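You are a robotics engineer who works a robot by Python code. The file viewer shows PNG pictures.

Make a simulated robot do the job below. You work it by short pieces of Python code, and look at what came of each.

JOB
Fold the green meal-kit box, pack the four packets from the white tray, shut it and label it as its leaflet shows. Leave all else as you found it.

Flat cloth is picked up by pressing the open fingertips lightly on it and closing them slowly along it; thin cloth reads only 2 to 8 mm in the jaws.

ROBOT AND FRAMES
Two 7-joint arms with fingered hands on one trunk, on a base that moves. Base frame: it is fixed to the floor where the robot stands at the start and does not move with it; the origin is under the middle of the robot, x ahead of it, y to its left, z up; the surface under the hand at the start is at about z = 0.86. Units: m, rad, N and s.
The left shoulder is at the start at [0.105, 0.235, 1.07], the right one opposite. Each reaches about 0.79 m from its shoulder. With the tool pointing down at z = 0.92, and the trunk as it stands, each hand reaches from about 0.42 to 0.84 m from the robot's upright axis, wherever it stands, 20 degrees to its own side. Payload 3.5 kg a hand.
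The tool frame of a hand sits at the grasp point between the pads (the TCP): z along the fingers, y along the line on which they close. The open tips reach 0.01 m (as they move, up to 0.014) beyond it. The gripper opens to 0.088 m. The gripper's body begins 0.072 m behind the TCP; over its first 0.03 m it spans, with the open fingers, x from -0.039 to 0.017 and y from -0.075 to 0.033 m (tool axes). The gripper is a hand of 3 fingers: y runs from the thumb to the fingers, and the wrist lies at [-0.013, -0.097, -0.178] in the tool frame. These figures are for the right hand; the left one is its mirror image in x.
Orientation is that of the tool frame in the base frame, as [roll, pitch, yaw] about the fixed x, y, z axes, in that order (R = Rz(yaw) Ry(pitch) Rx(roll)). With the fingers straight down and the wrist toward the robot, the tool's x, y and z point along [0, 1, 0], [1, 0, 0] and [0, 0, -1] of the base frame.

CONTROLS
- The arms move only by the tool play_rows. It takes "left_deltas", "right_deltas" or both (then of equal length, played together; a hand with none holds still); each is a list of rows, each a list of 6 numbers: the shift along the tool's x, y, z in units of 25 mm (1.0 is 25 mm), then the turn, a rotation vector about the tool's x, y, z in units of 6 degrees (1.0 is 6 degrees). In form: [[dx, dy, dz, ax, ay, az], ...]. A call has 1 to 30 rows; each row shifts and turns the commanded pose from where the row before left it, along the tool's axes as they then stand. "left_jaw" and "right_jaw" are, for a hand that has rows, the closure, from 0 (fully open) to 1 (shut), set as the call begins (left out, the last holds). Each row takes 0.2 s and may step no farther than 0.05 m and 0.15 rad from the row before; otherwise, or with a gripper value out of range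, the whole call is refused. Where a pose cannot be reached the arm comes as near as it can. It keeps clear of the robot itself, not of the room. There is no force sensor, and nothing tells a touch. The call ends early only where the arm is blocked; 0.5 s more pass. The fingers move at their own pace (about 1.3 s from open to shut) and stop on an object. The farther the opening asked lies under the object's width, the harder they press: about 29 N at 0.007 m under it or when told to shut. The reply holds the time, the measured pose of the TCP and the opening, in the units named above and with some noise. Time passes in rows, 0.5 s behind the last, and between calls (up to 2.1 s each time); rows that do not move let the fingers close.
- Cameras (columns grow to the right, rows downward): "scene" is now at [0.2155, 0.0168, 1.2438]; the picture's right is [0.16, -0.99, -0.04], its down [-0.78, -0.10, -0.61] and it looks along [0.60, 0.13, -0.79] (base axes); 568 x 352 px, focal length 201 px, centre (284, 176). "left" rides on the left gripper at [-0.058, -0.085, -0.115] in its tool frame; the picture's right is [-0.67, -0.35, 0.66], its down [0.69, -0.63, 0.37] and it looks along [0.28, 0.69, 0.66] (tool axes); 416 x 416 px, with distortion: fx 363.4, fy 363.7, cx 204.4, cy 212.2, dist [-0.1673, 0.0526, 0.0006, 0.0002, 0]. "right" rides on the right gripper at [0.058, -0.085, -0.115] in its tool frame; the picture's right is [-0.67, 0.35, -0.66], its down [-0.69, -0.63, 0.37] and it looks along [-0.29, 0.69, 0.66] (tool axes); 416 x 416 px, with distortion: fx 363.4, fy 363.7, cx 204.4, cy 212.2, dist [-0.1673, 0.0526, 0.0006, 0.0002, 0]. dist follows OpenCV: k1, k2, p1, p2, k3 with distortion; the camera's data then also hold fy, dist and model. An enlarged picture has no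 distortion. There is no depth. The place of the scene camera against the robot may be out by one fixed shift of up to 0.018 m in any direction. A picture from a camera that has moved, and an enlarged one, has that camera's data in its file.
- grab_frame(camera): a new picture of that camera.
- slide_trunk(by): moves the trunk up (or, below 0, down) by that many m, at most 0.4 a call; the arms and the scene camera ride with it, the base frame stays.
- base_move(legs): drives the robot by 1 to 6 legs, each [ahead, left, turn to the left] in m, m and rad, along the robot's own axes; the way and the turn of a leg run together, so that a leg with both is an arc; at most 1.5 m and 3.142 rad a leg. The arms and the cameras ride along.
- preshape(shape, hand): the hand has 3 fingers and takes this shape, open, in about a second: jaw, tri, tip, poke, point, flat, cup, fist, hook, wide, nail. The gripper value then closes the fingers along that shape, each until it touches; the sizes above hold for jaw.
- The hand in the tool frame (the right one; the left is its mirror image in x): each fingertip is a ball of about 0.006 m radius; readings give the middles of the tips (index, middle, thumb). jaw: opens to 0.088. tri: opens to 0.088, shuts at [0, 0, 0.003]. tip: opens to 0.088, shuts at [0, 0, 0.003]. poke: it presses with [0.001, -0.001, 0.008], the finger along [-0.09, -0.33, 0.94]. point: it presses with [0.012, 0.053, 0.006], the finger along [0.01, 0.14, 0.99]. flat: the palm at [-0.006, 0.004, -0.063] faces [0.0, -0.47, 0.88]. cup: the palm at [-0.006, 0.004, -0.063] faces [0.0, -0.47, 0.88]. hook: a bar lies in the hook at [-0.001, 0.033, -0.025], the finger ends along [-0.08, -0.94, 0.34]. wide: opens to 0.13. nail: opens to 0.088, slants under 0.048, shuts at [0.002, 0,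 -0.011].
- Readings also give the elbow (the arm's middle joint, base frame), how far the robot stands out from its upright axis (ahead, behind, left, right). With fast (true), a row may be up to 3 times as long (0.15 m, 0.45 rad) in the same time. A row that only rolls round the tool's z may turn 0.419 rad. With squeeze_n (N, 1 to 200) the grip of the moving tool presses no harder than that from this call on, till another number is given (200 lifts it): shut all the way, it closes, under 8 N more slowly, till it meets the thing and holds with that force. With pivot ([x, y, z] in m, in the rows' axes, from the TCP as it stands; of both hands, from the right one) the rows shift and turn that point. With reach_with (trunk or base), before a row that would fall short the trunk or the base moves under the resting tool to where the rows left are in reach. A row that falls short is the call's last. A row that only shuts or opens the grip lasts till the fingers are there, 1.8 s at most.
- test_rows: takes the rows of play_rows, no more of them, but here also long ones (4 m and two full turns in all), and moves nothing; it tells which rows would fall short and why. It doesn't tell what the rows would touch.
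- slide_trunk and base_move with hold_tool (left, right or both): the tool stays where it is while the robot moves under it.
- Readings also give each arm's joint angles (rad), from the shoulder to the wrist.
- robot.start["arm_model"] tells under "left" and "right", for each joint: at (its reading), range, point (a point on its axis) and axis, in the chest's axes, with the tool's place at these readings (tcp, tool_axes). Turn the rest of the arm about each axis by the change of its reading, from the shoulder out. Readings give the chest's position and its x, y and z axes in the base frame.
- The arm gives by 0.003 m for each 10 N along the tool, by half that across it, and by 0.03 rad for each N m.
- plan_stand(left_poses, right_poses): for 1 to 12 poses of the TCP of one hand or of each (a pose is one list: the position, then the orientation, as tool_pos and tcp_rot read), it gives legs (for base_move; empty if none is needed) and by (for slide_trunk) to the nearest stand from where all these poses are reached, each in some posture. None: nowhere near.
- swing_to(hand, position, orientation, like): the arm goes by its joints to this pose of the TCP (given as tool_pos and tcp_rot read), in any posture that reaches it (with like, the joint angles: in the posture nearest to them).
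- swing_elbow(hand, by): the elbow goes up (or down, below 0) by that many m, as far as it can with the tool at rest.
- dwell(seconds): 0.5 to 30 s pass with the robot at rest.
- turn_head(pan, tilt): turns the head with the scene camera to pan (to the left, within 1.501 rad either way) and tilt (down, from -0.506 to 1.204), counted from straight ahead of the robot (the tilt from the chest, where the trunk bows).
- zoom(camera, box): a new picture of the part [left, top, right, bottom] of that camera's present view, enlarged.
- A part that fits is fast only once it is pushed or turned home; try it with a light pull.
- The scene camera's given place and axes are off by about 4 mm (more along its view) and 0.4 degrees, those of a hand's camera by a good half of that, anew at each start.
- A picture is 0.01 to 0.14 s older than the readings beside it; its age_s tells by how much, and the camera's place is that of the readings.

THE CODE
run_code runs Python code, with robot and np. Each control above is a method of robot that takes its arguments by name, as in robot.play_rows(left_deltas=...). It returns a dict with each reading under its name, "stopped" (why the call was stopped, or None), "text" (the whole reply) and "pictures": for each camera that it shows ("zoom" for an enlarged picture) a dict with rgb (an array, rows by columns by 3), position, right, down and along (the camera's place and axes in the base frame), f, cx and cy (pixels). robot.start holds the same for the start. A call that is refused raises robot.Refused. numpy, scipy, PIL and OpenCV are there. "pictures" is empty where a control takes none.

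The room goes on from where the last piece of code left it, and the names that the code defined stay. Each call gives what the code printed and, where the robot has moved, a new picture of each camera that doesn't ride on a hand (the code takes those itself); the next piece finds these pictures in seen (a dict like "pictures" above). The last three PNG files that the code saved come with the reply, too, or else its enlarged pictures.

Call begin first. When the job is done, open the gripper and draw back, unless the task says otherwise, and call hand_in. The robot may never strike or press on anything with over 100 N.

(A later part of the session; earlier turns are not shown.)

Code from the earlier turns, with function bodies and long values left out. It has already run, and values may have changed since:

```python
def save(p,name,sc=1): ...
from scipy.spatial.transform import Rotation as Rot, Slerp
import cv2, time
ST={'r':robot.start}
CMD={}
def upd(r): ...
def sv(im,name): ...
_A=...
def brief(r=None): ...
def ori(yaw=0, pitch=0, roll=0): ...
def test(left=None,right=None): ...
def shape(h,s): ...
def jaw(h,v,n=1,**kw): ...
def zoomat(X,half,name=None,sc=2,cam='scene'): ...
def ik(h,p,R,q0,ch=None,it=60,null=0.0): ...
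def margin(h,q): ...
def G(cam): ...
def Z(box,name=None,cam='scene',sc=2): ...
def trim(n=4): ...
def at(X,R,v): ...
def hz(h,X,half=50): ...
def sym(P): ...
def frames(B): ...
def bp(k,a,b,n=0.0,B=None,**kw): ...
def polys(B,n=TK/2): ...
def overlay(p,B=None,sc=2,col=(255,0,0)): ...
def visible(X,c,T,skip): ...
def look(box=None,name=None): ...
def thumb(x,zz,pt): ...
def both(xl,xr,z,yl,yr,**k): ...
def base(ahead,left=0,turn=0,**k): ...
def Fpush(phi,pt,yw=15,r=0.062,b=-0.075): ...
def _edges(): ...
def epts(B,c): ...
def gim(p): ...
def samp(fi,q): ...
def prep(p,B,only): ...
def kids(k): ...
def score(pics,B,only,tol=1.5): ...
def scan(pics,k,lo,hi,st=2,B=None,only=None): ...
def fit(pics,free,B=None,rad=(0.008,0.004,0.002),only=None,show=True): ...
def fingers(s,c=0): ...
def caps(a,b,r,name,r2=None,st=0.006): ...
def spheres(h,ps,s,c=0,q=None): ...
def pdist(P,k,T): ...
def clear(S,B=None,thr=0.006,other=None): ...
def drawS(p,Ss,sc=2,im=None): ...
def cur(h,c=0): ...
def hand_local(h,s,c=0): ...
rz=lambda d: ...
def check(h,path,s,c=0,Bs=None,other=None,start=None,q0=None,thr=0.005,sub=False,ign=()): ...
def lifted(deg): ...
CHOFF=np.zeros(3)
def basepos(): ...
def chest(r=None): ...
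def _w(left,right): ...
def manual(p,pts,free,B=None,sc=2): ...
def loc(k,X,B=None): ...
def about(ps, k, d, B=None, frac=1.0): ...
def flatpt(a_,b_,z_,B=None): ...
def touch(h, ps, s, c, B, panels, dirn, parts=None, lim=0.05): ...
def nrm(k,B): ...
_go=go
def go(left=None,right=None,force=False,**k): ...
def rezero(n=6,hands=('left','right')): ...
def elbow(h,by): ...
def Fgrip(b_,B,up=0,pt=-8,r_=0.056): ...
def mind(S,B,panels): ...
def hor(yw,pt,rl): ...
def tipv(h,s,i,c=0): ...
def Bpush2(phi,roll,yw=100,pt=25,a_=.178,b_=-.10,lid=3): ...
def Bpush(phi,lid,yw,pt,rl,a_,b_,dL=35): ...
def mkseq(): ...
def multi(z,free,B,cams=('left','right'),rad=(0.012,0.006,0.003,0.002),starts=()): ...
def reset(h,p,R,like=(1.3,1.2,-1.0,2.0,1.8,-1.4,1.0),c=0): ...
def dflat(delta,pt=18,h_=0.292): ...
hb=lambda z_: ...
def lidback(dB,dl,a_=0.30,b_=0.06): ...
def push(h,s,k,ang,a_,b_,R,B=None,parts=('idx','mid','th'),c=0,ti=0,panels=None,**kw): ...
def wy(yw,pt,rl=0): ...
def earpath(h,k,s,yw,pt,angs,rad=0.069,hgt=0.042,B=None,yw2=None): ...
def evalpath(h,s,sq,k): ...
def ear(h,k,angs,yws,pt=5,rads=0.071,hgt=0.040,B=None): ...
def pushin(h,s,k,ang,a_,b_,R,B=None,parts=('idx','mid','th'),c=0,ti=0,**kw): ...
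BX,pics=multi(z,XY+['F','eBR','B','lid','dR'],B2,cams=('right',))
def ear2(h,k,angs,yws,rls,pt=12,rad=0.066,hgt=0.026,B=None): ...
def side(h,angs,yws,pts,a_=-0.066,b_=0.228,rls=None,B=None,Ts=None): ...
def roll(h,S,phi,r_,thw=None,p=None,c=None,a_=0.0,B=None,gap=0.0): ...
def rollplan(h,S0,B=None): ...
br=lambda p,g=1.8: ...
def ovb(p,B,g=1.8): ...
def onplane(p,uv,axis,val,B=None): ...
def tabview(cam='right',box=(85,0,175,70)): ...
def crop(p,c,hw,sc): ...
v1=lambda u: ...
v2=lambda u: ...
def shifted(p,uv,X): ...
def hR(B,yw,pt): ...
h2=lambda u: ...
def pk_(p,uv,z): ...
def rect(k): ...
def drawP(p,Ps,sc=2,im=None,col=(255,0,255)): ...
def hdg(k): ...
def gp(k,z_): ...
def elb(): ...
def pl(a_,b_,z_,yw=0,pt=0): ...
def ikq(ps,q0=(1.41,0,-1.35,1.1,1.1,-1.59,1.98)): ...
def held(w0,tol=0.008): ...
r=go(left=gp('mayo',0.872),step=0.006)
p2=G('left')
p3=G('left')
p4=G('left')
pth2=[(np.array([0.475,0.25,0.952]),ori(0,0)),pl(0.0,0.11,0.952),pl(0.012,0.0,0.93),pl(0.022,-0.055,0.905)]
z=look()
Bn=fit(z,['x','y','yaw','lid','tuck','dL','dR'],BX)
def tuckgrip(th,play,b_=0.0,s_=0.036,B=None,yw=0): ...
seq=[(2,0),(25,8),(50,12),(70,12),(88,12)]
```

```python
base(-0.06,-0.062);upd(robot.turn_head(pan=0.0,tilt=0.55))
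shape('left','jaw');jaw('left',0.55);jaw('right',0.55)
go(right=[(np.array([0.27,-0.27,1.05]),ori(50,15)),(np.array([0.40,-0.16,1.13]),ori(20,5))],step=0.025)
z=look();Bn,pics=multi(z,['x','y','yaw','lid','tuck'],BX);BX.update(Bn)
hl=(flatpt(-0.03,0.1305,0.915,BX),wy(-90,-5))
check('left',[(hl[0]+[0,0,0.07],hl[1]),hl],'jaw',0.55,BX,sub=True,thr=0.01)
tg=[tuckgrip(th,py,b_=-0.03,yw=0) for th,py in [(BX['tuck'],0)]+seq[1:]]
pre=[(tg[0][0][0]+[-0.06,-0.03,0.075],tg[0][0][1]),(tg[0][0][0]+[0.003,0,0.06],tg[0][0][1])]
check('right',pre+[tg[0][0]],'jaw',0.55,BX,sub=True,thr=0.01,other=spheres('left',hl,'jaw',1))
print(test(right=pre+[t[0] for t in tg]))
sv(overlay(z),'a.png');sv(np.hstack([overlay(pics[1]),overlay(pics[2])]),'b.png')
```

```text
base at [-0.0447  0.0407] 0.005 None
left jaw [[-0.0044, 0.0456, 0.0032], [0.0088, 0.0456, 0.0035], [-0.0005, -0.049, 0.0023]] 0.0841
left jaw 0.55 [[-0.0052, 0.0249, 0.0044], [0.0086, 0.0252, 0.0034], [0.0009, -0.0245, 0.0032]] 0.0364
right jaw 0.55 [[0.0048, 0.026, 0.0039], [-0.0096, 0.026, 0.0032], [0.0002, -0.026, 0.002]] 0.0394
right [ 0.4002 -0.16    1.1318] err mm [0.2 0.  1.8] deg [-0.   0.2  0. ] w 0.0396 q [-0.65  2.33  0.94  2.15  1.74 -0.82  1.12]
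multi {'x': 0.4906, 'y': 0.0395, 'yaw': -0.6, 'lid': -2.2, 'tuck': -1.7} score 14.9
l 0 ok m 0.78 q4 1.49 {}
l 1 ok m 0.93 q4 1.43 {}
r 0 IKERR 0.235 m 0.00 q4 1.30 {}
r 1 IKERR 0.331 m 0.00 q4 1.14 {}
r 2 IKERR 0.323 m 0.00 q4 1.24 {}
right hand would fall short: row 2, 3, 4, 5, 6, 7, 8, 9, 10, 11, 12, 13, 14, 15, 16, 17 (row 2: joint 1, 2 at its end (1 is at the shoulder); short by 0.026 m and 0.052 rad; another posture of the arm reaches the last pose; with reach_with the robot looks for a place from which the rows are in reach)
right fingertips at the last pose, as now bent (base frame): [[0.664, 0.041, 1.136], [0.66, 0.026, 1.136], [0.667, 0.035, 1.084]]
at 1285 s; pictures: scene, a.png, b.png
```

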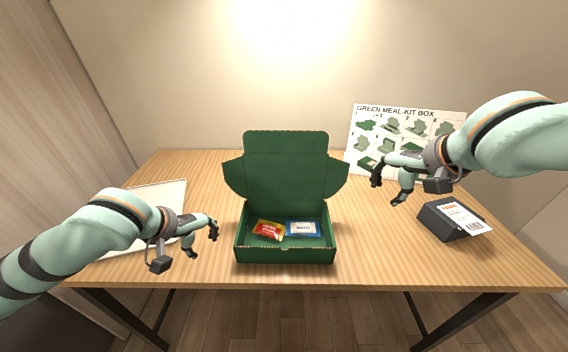

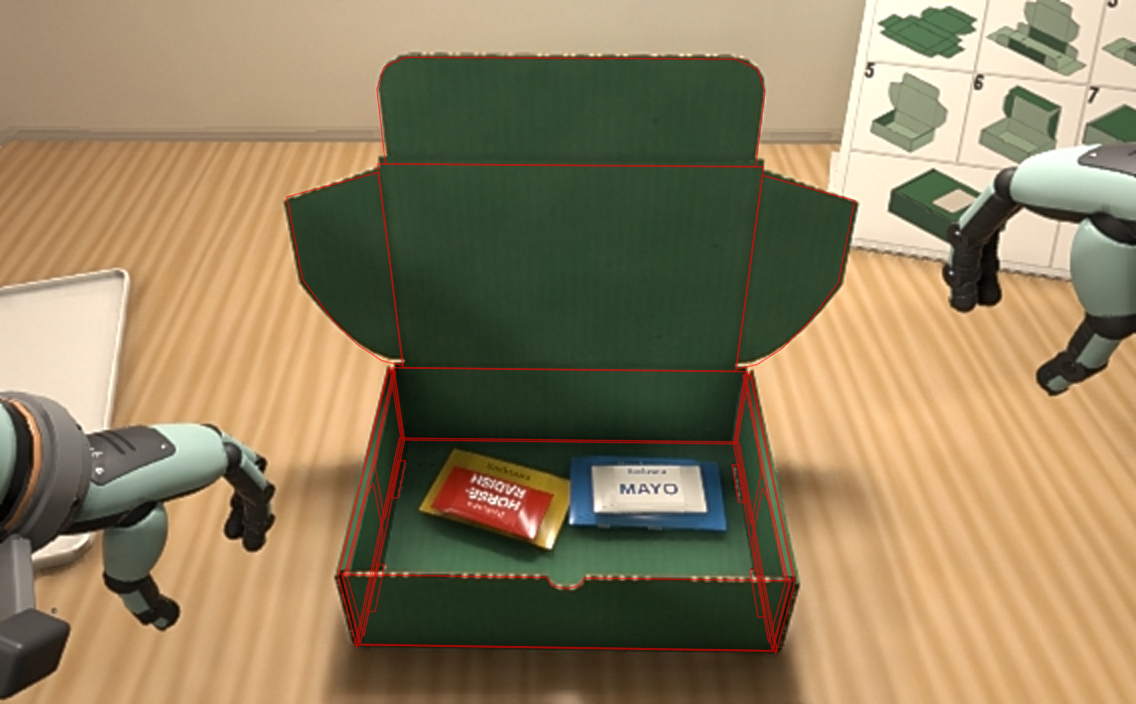

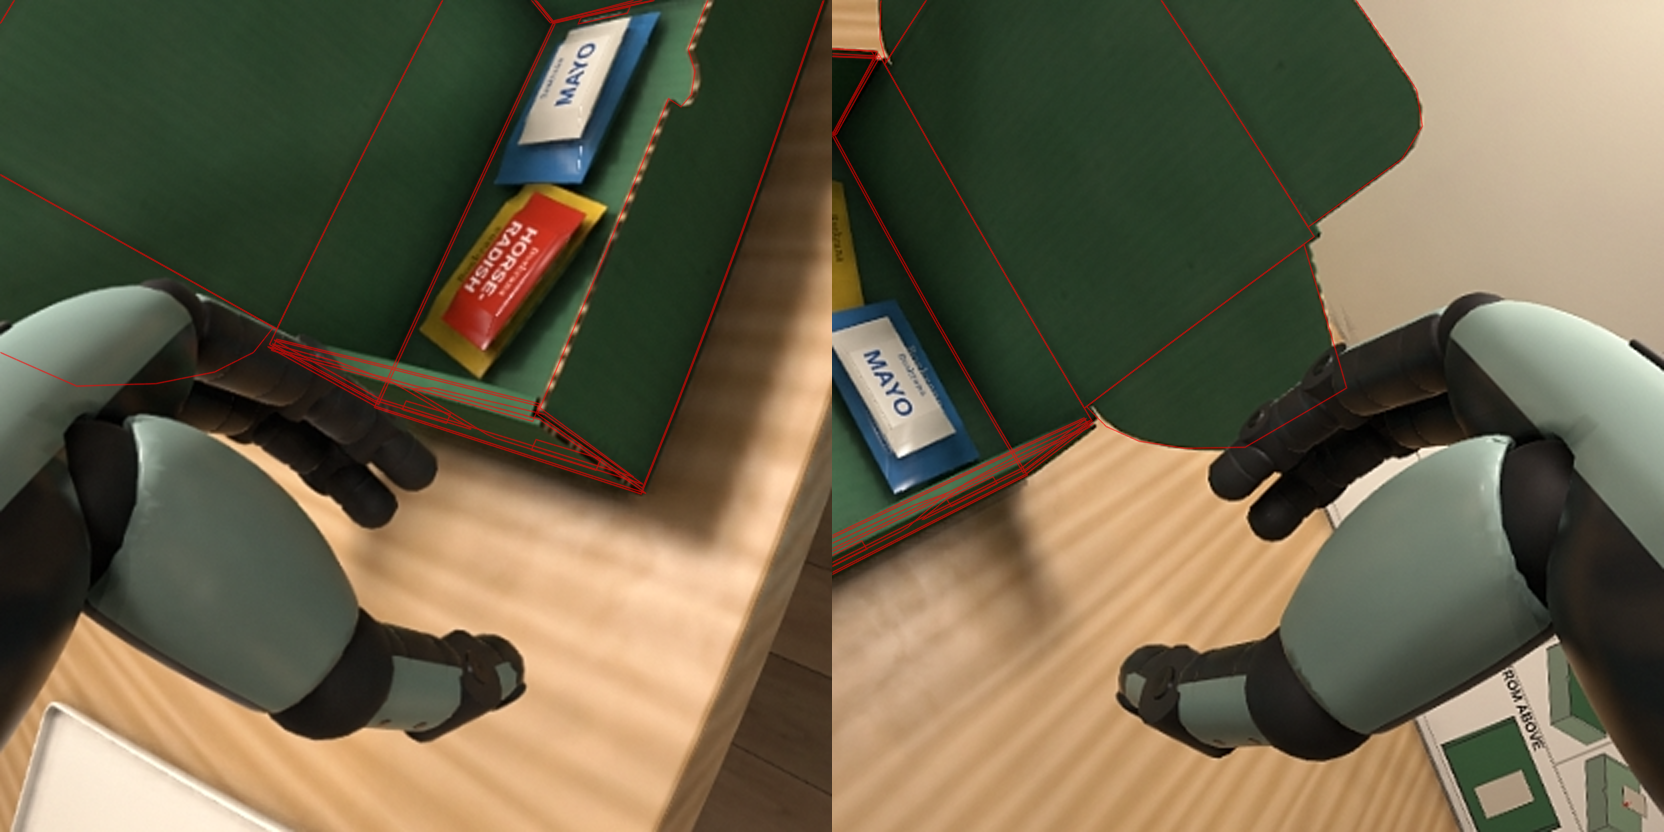

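```python
reset('right',[0.38,-0.17,1.15],ori(20,5),like=(1.5,1.0,-0.9,2.0,1.9,-1.8,1.4))
check('right',pre+[t[0] for t in tg],'jaw',0.8,[BX,BX]+[t[1] for t in tg],thr=0.015,other=spheres('left',hl,'jaw',1),ign=(':tuck',))
print(test(right=pre+[t[0] for t in tg]))
```

```text
right swing None err [ 0.8 -0.3 -1.3] [ 0.1  0.1 -0.2] [1.185, 1.499, -0.635, 2.321, 1.822, -1.508, 1.3]
r 0 ok m 0.86 q4 1.26 {}
r 1 ok m 0.70 q4 0.74 {}
r 2 ok m 0.85 q4 0.93 {}
r 3 ok m 0.86 q4 1.66 {}
r 4 ok m 0.68 q4 1.83 {}
r 5 ok m 0.53 q4 1.73 {}
r 6 ok m 0.31 q4 1.48 {'forearm:F': 7, 'wrist:F': 13}
every row is in reach
right fingertips at the last pose, as now bent (base frame): [[0.664, 0.041, 1.135], [0.66, 0.027, 1.135], [0.667, 0.035, 1.083]]
at 1289 s; pictures: scene
```

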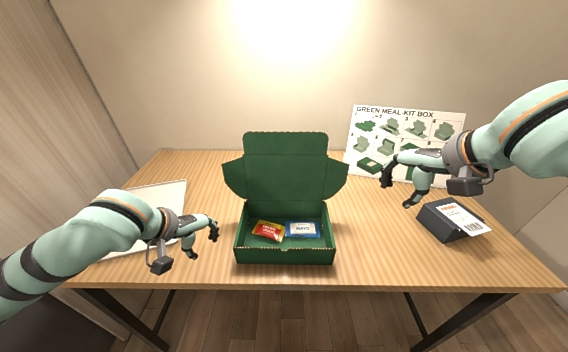

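```python
go(left=[(hl[0]+[0,0.03,0.075],hl[1]),(hl[0]+[0,0,0.06],hl[1])],step=0.02);go(left=hl,step=0.01)
r=go(left=(None,None),left_jaw=1.0,squeeze_n=18,nmin=6);print(r['left_fingertips'])
go(right=pre,step=0.02)
z=look();Bn,pics=multi(z,['x','y','yaw','lid','tuck'],BX);BX.update(Bn)
tg=[tuckgrip(th,py,b_=-0.03,yw=0) for th,py in [(BX['tuck'],0),(12,6),(25,9),(38,12),(50,12),(64,12),(78,12)]]
go(right=tg[0][0],step=0.01)
z=look();sv(overlay(z),'a.png');sv(overlay(G('right')),'b.png')
```

```text
left [0.4632 0.1706 0.9732] err mm [ 1.2  0.3 -1.8] deg [0.1 0.2 0. ] w 0.0384 q [ 0.98  0.66 -0.55  1.5   2.05 -1.89 -0.21]
left [0.4624 0.1722 0.9147] err mm [ 0.4  2.  -0.3] deg [0.  0.2 0.1] w 0.0384 q [ 0.89  0.6  -0.55  1.44  1.93 -1.8  -0.34]
left [0.462  0.1716 0.9146] err mm [ 0.   1.3 -0.4] deg [-0.   0.2  0.2] w 0.0058 q [ 0.89  0.6  -0.55  1.45  1.92 -1.8  -0.34]
[[-0.0047, 0.0085, 0.0027], [0.0089, 0.0087, 0.0035], [0.0001, -0.0085, 0.0026]]
right [0.5988 0.0091 1.2019] err mm [ 0.5  0.7 -1.9] deg [-0.  -0.2  0.3] w 0.0396 q [ 1.87  0.44 -1.04  0.81  1.77 -1.84  1.33]
multi {'x': 0.4911, 'y': 0.042, 'yaw': -0.5, 'lid': -2.8, 'tuck': -1.2} score 13.9
right [0.5977 0.01   1.1425] err mm [ 0.2 -1.  -1.2] deg [-0.1 -0.  -0.2] w 0.0396 q [ 1.75  0.47 -1.08  0.96  1.69 -1.77  1.4 ]
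at 1303 s; pictures: scene, a.png, b.png
```

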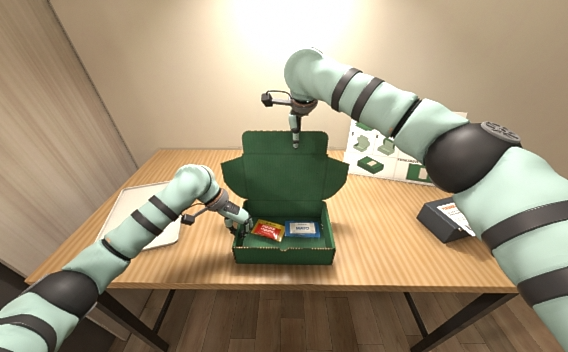

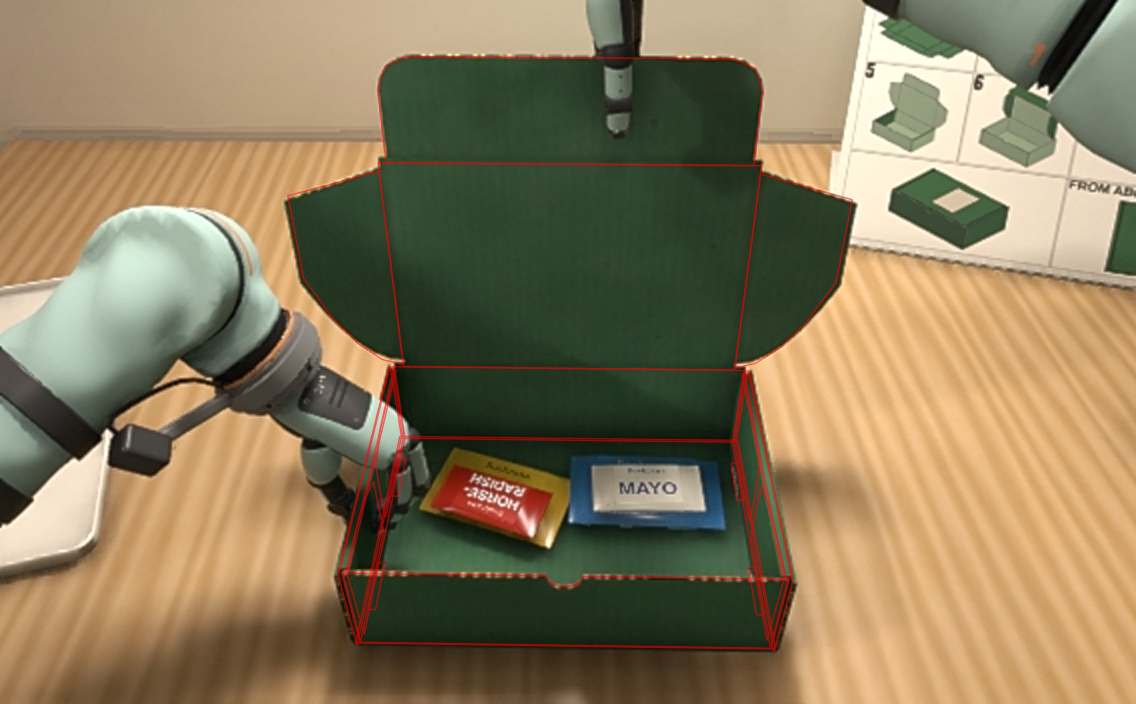

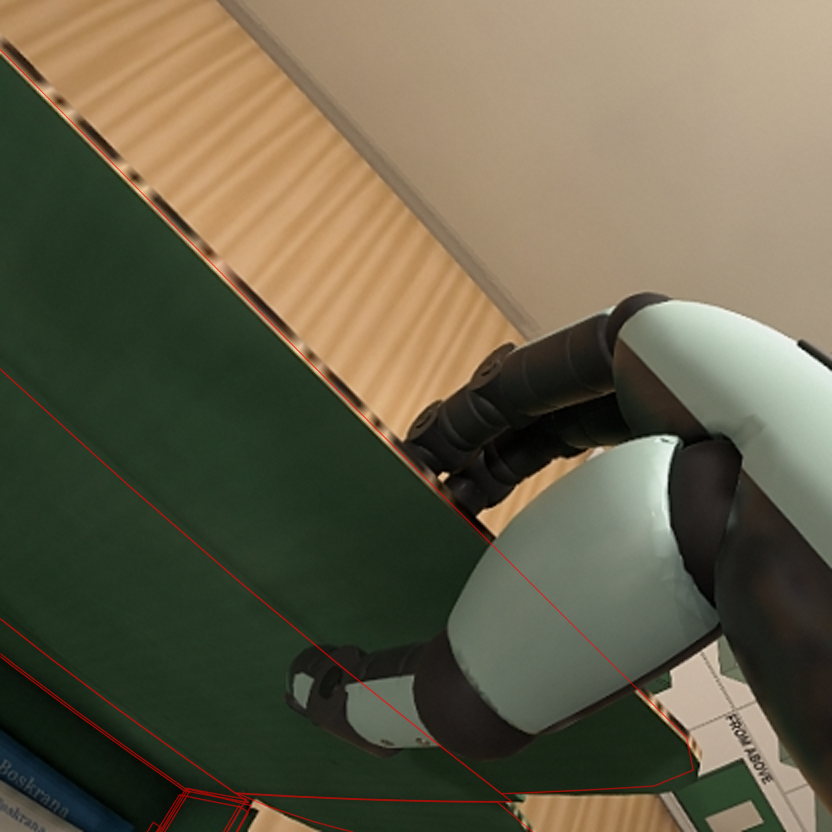

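```python
r=go(right=(None,None),right_jaw=1.0,squeeze_n=22,nmin=6);print(r['right_fingertips'])
go(right=[t[0] for t in tg[1:4]],step=0.006,rstep=0.05);print(ST['r']['right_fingertips'])
z=look();pr=G('right');pl_=G('left');Bn=scan([z,pr],'tuck',10,60,B=tg[3][1]);Bn=fit([z,pr,pl_],['x','y','yaw','lid','tuck'],Bn);sv(overlay(z,Bn),'a.png');sv(np.hstack([overlay(pl_,Bn),overlay(pr,Bn)]),'b.png')
```

```text
right [0.5979 0.0102 1.1422] err mm [ 0.3 -0.7 -1.5] deg [-0.2 -0.2 -0.1] w 0.0 q [ 1.75  0.47 -1.08  0.96  1.69 -1.76  1.4 ]
[[0.0059, 0.0028, 0.0028], [-0.0118, 0.0019, 0.0031], [-0.0003, -0.0064, 0.0024]]
right [0.5706 0.0123 1.1387] err mm [-1.1  1.   1.6] deg [0.3 0.3 0.4] w 0.0 q [ 1.52  0.69 -1.27  1.82  0.65 -1.73  2.11]
[[0.0038, 0.004, 0.0026], [-0.0106, 0.0037, 0.0025], [0.0001, -0.0055, 0.0007]]
scan tuck 32.0 score 2.42 med 0.83
fit {'x': 0.4931, 'y': 0.0428, 'yaw': 0.3, 'lid': 1.7, 'tuck': 21.8} n 239 med 0.29
at 1310 s; pictures: scene, a.png, b.png
```

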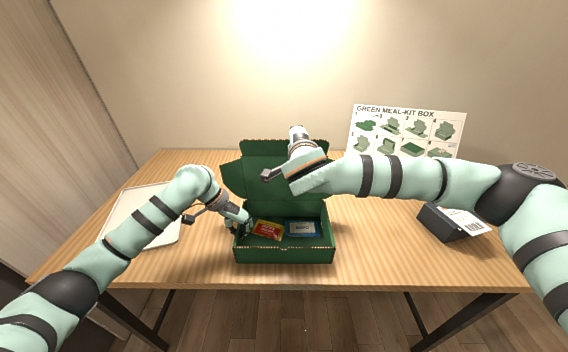

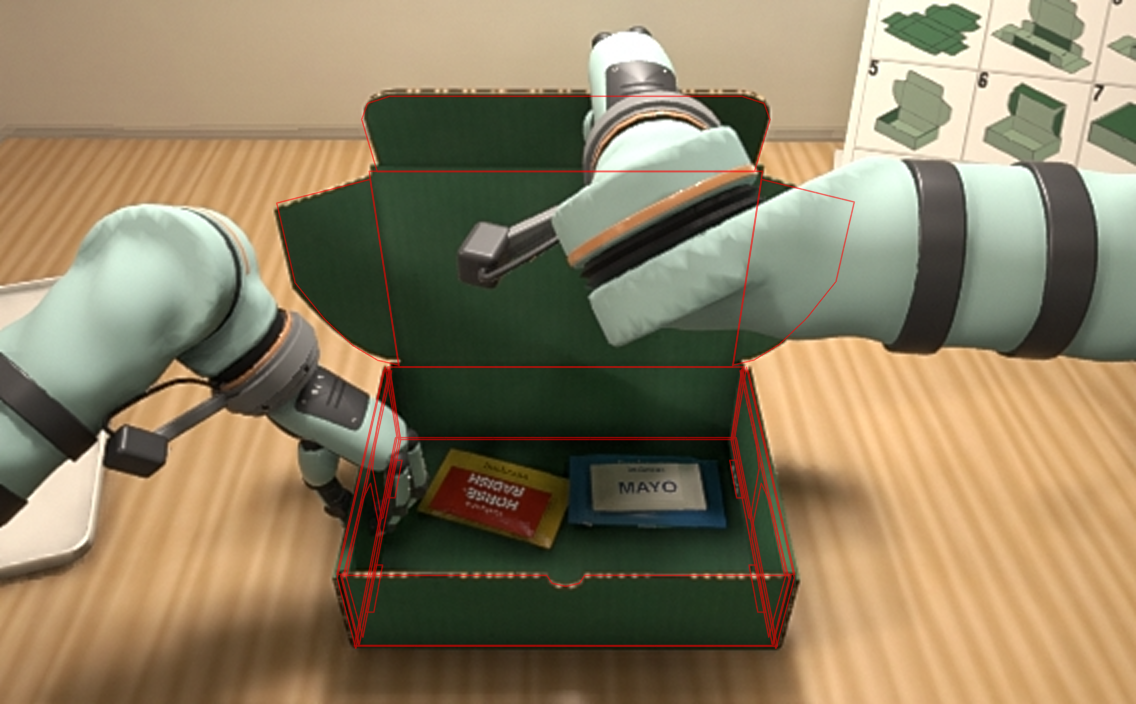

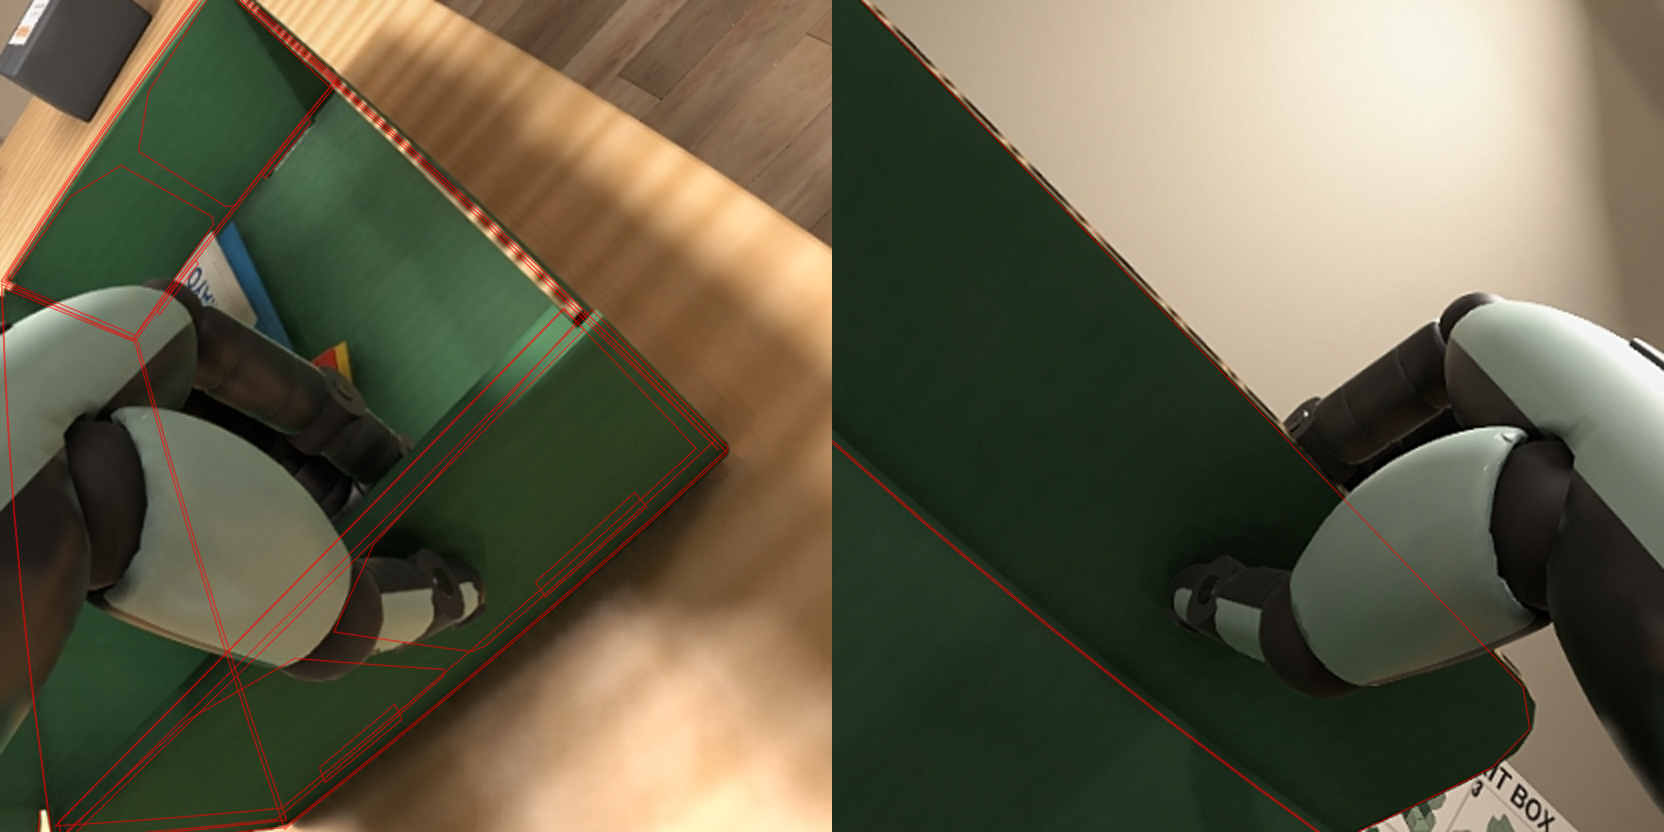

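```python
BX.update(x=Bn['x'],y=Bn['y'],yaw=Bn['yaw'],lid=0.0)
tg=[tuckgrip(th,24,b_=-0.03,s_=0.035) for th in (35,48,60,72)]
check('right',[t[0] for t in tg],'jaw',1.0,[t[1] for t in tg],thr=0.03,other=cur('left',1),ign=(':tuck',':lid'));print(test(right=[t[0] for t in tg])[:200])
go(right=[t[0] for t in tg[:3]],step=0.006,rstep=0.05)
check('right',[tg[3][0]],'jaw',1.0,tg[3][1],thr=0.03,other=cur('left',1),ign=(':tuck',':lid'))
z=look();pr=G('right');pl_=G('left');Bn=fit([z,pr,pl_],['x','y','yaw','lid','tuck'],tg[2][1]);sv(overlay(z,Bn),'a.png');sv(np.hstack([overlay(pl_,Bn),overlay(pr,Bn)]),'b.png')
```

```text
r 0 ok m 0.68 q4 1.83 {}
r 1 ok m 0.63 q4 1.80 {}
r 2 ok m 0.50 q4 1.70 {}
r 3 ok m 0.36 q4 1.54 {'forearm:F': 23, 'wrist:F': 29}
every row is in reach
right fingertips at the last pose, as now bent (base frame): [[0.667, 0.044, 1.121], [0.663, 0.03, 1.121], [0.665, 0.041, 1.111]]
right [0.5548 0.0136 1.1245] err mm [-0.3  0.4  0.2] deg [0.1 0.4 0.1] w 0.0 q [ 1.34  0.59 -1.49  1.73 -0.15 -1.93  2.49]
r 0 ok m 0.36 q4 1.55 {'forearm:F': 23, 'wrist:F': 29}
fit {'x': 0.495, 'y': 0.0429, 'yaw': 1.1, 'lid': 1.7, 'tuck': 59.9} n 205 med 0.41
at 1313 s; pictures: scene, a.png, b.png
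```

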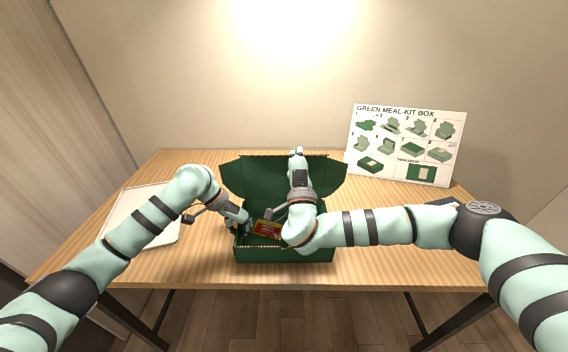

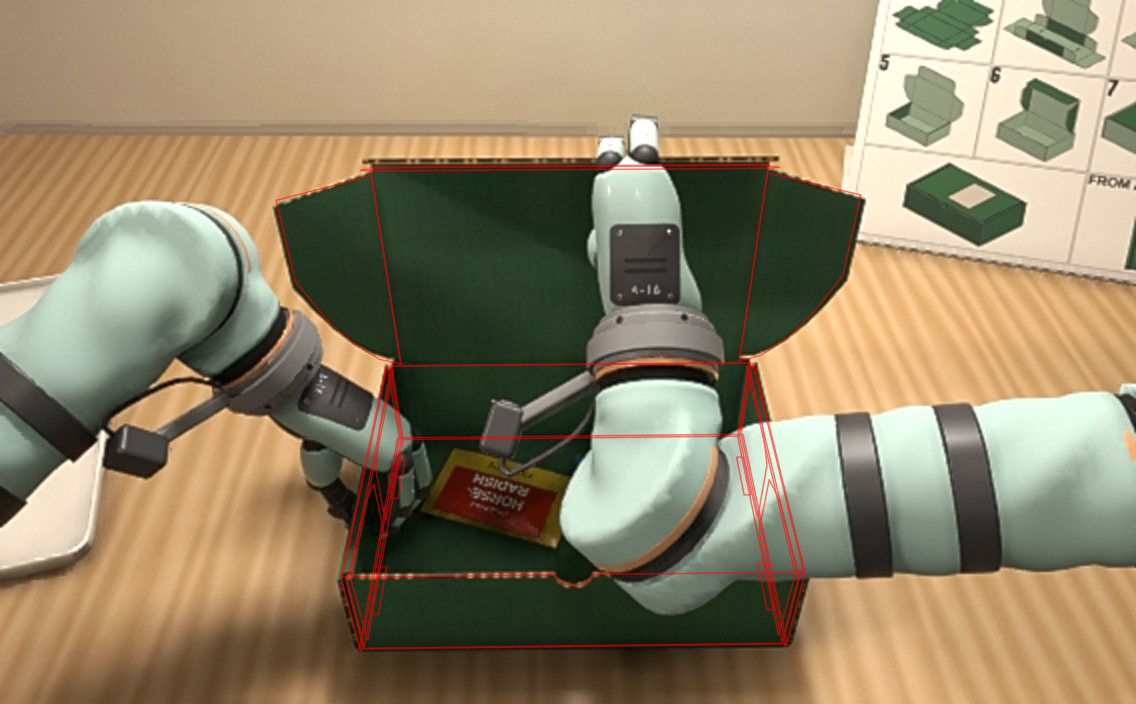

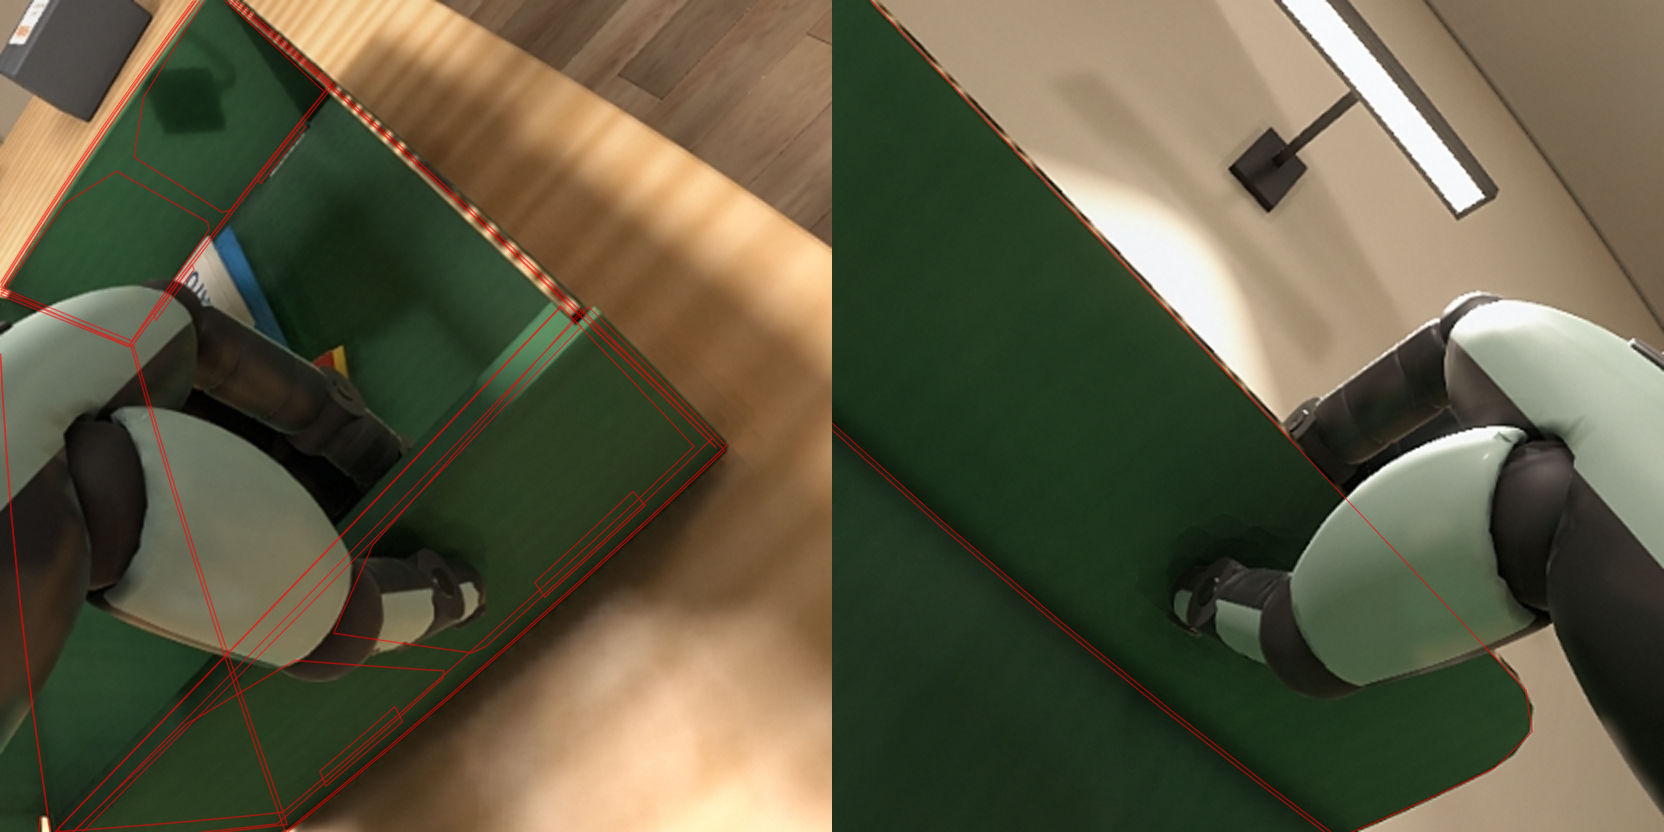

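```python
import inspect
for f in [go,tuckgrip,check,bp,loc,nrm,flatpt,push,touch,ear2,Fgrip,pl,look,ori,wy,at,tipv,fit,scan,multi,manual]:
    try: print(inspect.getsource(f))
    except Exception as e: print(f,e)
print(BX); print(Bn)
```

```text
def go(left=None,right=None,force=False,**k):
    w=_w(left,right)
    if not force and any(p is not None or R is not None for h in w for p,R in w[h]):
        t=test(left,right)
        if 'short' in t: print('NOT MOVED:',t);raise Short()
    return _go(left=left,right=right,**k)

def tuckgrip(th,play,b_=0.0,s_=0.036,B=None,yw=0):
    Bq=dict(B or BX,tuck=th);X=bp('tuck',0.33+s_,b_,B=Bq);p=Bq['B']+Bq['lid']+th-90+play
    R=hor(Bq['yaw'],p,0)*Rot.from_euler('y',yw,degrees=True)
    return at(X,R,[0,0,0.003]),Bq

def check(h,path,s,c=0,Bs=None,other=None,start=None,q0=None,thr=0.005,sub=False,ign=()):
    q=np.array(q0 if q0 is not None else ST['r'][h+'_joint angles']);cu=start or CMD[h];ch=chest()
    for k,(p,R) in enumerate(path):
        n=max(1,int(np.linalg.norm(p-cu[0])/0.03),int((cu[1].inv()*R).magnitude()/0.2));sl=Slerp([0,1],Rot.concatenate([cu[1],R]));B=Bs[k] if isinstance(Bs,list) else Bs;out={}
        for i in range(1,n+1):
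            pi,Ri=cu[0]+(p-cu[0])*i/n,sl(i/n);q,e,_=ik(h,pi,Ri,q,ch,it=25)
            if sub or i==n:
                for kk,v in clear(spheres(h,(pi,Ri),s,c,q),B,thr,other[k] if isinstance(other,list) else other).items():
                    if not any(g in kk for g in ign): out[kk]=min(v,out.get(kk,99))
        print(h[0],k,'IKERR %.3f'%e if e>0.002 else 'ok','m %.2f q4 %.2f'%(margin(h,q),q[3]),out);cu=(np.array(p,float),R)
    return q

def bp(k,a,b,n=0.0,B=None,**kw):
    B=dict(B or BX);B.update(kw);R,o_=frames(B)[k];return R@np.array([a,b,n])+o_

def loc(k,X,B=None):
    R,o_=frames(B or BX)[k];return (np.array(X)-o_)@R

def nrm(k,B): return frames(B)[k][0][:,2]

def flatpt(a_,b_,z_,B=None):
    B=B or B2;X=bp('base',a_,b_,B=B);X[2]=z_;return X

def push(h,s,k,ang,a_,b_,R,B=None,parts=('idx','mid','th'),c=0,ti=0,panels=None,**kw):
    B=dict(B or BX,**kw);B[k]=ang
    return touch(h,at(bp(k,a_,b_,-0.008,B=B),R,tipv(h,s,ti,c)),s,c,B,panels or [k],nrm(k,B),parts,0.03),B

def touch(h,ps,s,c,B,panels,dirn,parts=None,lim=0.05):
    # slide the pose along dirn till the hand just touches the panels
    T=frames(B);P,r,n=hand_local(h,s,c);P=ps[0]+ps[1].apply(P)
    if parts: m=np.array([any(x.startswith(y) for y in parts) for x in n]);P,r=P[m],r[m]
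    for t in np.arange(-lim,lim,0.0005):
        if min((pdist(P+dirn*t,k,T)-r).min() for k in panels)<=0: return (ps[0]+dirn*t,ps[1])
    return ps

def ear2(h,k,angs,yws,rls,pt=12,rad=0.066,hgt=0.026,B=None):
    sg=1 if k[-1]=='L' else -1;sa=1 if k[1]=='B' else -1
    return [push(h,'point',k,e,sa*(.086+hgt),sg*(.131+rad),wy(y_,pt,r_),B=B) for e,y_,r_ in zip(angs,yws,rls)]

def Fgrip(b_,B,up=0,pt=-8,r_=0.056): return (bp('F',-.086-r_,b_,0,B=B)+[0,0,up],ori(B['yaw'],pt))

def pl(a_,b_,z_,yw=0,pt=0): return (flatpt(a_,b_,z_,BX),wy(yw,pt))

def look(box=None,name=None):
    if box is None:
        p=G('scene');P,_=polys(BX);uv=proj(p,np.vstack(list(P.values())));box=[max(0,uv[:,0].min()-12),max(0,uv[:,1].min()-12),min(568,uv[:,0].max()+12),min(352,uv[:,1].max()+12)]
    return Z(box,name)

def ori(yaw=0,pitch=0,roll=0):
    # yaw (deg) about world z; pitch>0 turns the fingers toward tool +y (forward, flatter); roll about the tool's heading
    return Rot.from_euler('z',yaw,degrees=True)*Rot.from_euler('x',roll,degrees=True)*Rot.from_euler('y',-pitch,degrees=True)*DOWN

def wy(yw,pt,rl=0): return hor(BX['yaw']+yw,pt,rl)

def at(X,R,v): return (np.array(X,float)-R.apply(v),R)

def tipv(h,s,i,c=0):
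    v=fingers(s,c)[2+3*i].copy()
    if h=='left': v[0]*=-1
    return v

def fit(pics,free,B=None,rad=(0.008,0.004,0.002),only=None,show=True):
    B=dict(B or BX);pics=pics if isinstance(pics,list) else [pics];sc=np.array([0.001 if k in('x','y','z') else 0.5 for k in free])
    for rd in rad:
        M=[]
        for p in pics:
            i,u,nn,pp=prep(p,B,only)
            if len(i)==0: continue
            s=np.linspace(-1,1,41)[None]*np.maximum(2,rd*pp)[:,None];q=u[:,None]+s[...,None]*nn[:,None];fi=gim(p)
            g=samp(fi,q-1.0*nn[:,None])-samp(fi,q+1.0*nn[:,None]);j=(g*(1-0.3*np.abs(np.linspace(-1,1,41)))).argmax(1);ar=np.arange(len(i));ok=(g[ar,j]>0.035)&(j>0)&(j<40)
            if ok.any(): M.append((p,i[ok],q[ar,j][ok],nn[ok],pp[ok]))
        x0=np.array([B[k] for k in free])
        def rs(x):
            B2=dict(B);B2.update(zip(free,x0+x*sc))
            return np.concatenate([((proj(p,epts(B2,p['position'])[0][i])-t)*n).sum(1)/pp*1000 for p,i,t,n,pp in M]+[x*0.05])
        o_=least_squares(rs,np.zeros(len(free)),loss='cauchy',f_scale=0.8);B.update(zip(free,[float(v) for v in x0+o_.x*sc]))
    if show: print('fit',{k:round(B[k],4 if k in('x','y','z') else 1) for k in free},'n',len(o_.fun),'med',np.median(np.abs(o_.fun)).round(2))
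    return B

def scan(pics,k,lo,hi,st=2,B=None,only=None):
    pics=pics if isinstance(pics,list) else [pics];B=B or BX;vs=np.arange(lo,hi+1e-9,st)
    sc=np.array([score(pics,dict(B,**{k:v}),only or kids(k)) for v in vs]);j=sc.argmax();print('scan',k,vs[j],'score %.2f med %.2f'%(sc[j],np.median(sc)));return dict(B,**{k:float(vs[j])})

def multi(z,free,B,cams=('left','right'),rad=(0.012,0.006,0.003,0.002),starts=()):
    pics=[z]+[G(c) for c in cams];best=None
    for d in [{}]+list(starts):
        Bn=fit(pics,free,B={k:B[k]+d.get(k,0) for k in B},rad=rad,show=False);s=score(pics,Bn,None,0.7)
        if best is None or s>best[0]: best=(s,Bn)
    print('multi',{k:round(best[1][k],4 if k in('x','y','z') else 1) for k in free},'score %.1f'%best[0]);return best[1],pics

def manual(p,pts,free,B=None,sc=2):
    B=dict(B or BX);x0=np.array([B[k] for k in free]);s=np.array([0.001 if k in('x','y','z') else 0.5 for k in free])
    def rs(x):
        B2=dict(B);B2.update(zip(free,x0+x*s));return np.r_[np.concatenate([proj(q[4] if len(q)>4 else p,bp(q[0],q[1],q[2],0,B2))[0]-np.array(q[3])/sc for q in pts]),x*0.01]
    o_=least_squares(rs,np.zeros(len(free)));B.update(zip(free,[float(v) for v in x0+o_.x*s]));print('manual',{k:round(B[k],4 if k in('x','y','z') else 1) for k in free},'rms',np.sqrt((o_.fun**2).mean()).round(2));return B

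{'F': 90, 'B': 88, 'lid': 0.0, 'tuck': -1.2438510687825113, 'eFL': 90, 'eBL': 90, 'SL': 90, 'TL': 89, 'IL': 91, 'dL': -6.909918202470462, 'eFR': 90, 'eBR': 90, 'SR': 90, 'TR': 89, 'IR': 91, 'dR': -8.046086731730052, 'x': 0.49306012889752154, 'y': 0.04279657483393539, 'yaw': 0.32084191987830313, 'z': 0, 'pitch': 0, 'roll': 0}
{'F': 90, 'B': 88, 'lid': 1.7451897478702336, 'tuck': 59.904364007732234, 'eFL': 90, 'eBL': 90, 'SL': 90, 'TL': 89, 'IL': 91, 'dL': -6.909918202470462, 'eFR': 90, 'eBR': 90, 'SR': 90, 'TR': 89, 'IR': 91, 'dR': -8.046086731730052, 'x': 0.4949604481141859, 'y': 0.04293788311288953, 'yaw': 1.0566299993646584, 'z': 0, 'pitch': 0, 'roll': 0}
at 1313 s; pictures: none, as the robot has not moved
```

```python
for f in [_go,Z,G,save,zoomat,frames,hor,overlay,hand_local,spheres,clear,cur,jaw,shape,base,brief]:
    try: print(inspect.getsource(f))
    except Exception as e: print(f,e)
z=look(name='z');save(G('right'),'r');save(G('left'),'l')
```

```text
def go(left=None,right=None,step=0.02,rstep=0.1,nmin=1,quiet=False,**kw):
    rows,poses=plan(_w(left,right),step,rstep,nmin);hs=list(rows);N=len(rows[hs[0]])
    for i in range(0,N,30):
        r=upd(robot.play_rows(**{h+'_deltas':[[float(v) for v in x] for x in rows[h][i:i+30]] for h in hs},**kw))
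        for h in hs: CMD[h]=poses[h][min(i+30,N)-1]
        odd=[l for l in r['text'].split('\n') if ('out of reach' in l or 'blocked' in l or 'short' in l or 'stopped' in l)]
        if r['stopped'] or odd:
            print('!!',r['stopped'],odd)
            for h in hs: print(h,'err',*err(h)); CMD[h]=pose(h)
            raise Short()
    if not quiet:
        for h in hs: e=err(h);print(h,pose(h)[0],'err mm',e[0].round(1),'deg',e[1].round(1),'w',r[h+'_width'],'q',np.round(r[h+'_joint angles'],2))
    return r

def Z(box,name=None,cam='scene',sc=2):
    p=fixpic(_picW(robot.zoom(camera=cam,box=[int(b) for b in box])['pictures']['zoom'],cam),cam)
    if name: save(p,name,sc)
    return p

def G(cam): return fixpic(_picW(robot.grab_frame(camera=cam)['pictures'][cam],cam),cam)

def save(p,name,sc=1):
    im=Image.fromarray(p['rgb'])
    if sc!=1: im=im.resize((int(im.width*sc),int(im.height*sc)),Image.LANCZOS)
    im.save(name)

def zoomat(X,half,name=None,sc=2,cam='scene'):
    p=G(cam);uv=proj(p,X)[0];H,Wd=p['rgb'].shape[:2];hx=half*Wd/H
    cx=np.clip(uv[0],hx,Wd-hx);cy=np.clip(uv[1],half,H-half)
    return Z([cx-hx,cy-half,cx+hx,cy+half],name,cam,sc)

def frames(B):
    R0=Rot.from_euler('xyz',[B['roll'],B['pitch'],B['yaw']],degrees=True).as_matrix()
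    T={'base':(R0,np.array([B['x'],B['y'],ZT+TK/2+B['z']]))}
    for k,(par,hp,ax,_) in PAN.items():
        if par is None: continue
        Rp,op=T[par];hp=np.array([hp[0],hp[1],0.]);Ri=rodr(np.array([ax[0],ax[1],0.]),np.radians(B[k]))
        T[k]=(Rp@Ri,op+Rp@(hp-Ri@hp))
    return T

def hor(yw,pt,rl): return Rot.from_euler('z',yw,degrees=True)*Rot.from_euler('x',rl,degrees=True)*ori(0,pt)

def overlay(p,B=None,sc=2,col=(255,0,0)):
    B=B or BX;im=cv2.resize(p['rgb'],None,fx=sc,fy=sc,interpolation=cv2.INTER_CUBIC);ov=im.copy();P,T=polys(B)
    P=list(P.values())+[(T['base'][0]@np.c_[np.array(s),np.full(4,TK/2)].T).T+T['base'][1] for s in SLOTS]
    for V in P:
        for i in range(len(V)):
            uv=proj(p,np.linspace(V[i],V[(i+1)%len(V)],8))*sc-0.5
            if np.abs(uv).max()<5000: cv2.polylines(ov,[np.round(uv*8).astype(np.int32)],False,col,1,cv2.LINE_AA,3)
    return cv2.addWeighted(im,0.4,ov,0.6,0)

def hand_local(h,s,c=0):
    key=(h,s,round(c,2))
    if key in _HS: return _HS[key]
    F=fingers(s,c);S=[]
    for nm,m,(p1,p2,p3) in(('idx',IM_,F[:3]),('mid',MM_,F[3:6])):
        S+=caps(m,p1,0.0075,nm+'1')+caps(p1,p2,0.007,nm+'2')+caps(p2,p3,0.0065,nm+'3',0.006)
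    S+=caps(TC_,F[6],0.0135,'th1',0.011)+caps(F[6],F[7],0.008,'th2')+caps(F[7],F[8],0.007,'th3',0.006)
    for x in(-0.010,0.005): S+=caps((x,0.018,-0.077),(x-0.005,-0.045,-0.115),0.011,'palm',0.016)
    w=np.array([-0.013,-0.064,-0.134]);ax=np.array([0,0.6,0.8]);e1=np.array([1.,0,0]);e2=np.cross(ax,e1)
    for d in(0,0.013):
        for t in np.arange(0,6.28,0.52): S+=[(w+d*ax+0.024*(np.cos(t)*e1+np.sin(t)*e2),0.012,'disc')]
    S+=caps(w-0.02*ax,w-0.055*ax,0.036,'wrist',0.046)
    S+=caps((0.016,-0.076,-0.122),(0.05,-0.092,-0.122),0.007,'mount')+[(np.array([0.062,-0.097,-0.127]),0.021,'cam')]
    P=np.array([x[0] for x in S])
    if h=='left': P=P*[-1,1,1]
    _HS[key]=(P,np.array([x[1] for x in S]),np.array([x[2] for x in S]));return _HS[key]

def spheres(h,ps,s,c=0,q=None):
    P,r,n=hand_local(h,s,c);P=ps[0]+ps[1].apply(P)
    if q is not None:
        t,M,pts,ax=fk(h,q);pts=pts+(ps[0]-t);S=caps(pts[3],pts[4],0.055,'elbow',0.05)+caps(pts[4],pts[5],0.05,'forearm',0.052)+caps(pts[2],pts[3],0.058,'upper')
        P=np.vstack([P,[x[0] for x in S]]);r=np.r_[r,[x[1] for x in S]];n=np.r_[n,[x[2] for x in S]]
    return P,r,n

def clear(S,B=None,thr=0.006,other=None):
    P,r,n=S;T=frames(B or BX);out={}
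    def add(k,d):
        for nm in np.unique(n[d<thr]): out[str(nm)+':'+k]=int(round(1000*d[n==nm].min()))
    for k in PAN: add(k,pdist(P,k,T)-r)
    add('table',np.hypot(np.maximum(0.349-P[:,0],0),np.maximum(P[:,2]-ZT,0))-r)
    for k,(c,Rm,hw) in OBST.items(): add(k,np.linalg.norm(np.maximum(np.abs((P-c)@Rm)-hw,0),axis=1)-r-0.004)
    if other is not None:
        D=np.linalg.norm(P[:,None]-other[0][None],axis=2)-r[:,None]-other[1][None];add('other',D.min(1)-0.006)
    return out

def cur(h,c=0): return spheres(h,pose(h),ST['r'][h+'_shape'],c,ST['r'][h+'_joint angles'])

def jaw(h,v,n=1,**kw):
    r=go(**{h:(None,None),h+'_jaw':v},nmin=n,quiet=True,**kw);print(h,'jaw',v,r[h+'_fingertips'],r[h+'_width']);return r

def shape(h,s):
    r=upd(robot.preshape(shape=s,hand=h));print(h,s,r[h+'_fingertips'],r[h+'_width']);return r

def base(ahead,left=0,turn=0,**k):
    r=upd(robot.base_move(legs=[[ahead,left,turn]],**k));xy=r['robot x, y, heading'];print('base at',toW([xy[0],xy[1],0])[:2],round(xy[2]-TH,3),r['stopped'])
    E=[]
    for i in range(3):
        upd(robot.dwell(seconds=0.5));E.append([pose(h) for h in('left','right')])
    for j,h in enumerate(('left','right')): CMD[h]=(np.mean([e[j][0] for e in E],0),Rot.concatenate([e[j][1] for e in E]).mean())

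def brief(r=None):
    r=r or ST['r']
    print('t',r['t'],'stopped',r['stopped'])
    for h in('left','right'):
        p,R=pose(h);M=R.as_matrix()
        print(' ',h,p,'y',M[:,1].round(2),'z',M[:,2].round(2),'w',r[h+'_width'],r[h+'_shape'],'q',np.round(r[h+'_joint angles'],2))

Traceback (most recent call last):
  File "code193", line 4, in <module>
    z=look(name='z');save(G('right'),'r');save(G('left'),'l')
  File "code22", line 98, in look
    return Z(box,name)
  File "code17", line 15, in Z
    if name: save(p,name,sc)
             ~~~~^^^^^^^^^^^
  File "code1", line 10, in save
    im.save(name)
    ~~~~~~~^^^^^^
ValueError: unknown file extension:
at 1313 s; pictures: 1769_zoom.png
```

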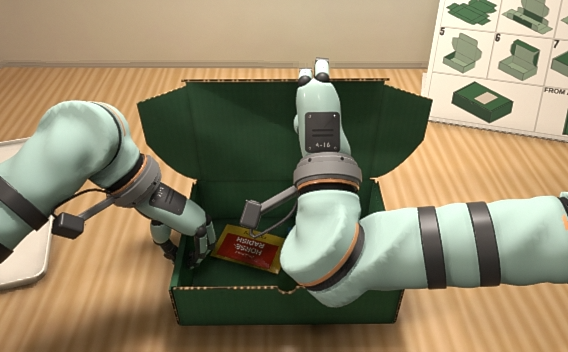

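```python
print(tg[3], CMD['right'])
go(right=tg[3][0] if isinstance(tg[3][0],tuple) else tg[3],step=0.008,rstep=0.05)
z=look(name='z.png');save(G('right'),'r.png');save(G('left'),'l.png')
```

```text
((array([0.5519, 0.0131, 1.1171]), Rotation.from_matrix(array([[-0.0056, -0.0698,  0.9975],
                            [ 1.    , -0.0004,  0.0056],
                            [ 0.    ,  0.9976,  0.0698]]))), {'F': 90, 'B': 88, 'lid': 0.0, 'tuck': 72, 'eFL': 90, 'eBL': 90, 'SL': 90, 'TL': 89, 'IL': 91, 'dL': -6.909918202470462, 'eFR': 90, 'eBR': 90, 'SR': 90, 'TR': 89, 'IR': 91, 'dR': -8.046086731730052, 'x': 0.49306012889752154, 'y': 0.04279657483393539, 'yaw': 0.32084191987830313, 'z': 0, 'pitch': 0, 'roll': 0}) (array([0.5551, 0.0131, 1.1243]), Rotation.from_matrix(array([[-0.0056,  0.1392,  0.9903],
                            [ 1.    ,  0.0008,  0.0055],
                            [ 0.    ,  0.9903, -0.1392]])))
right [0.5517 0.0143 1.1169] err mm [-0.1  1.2 -0.2] deg [0.1 0.3 0.3] w 0.0 q [ 1.3   0.52 -1.55  1.57 -0.35 -2.02  2.65]
at 1315 s; pictures: scene, z.png, r.png, l.png
```

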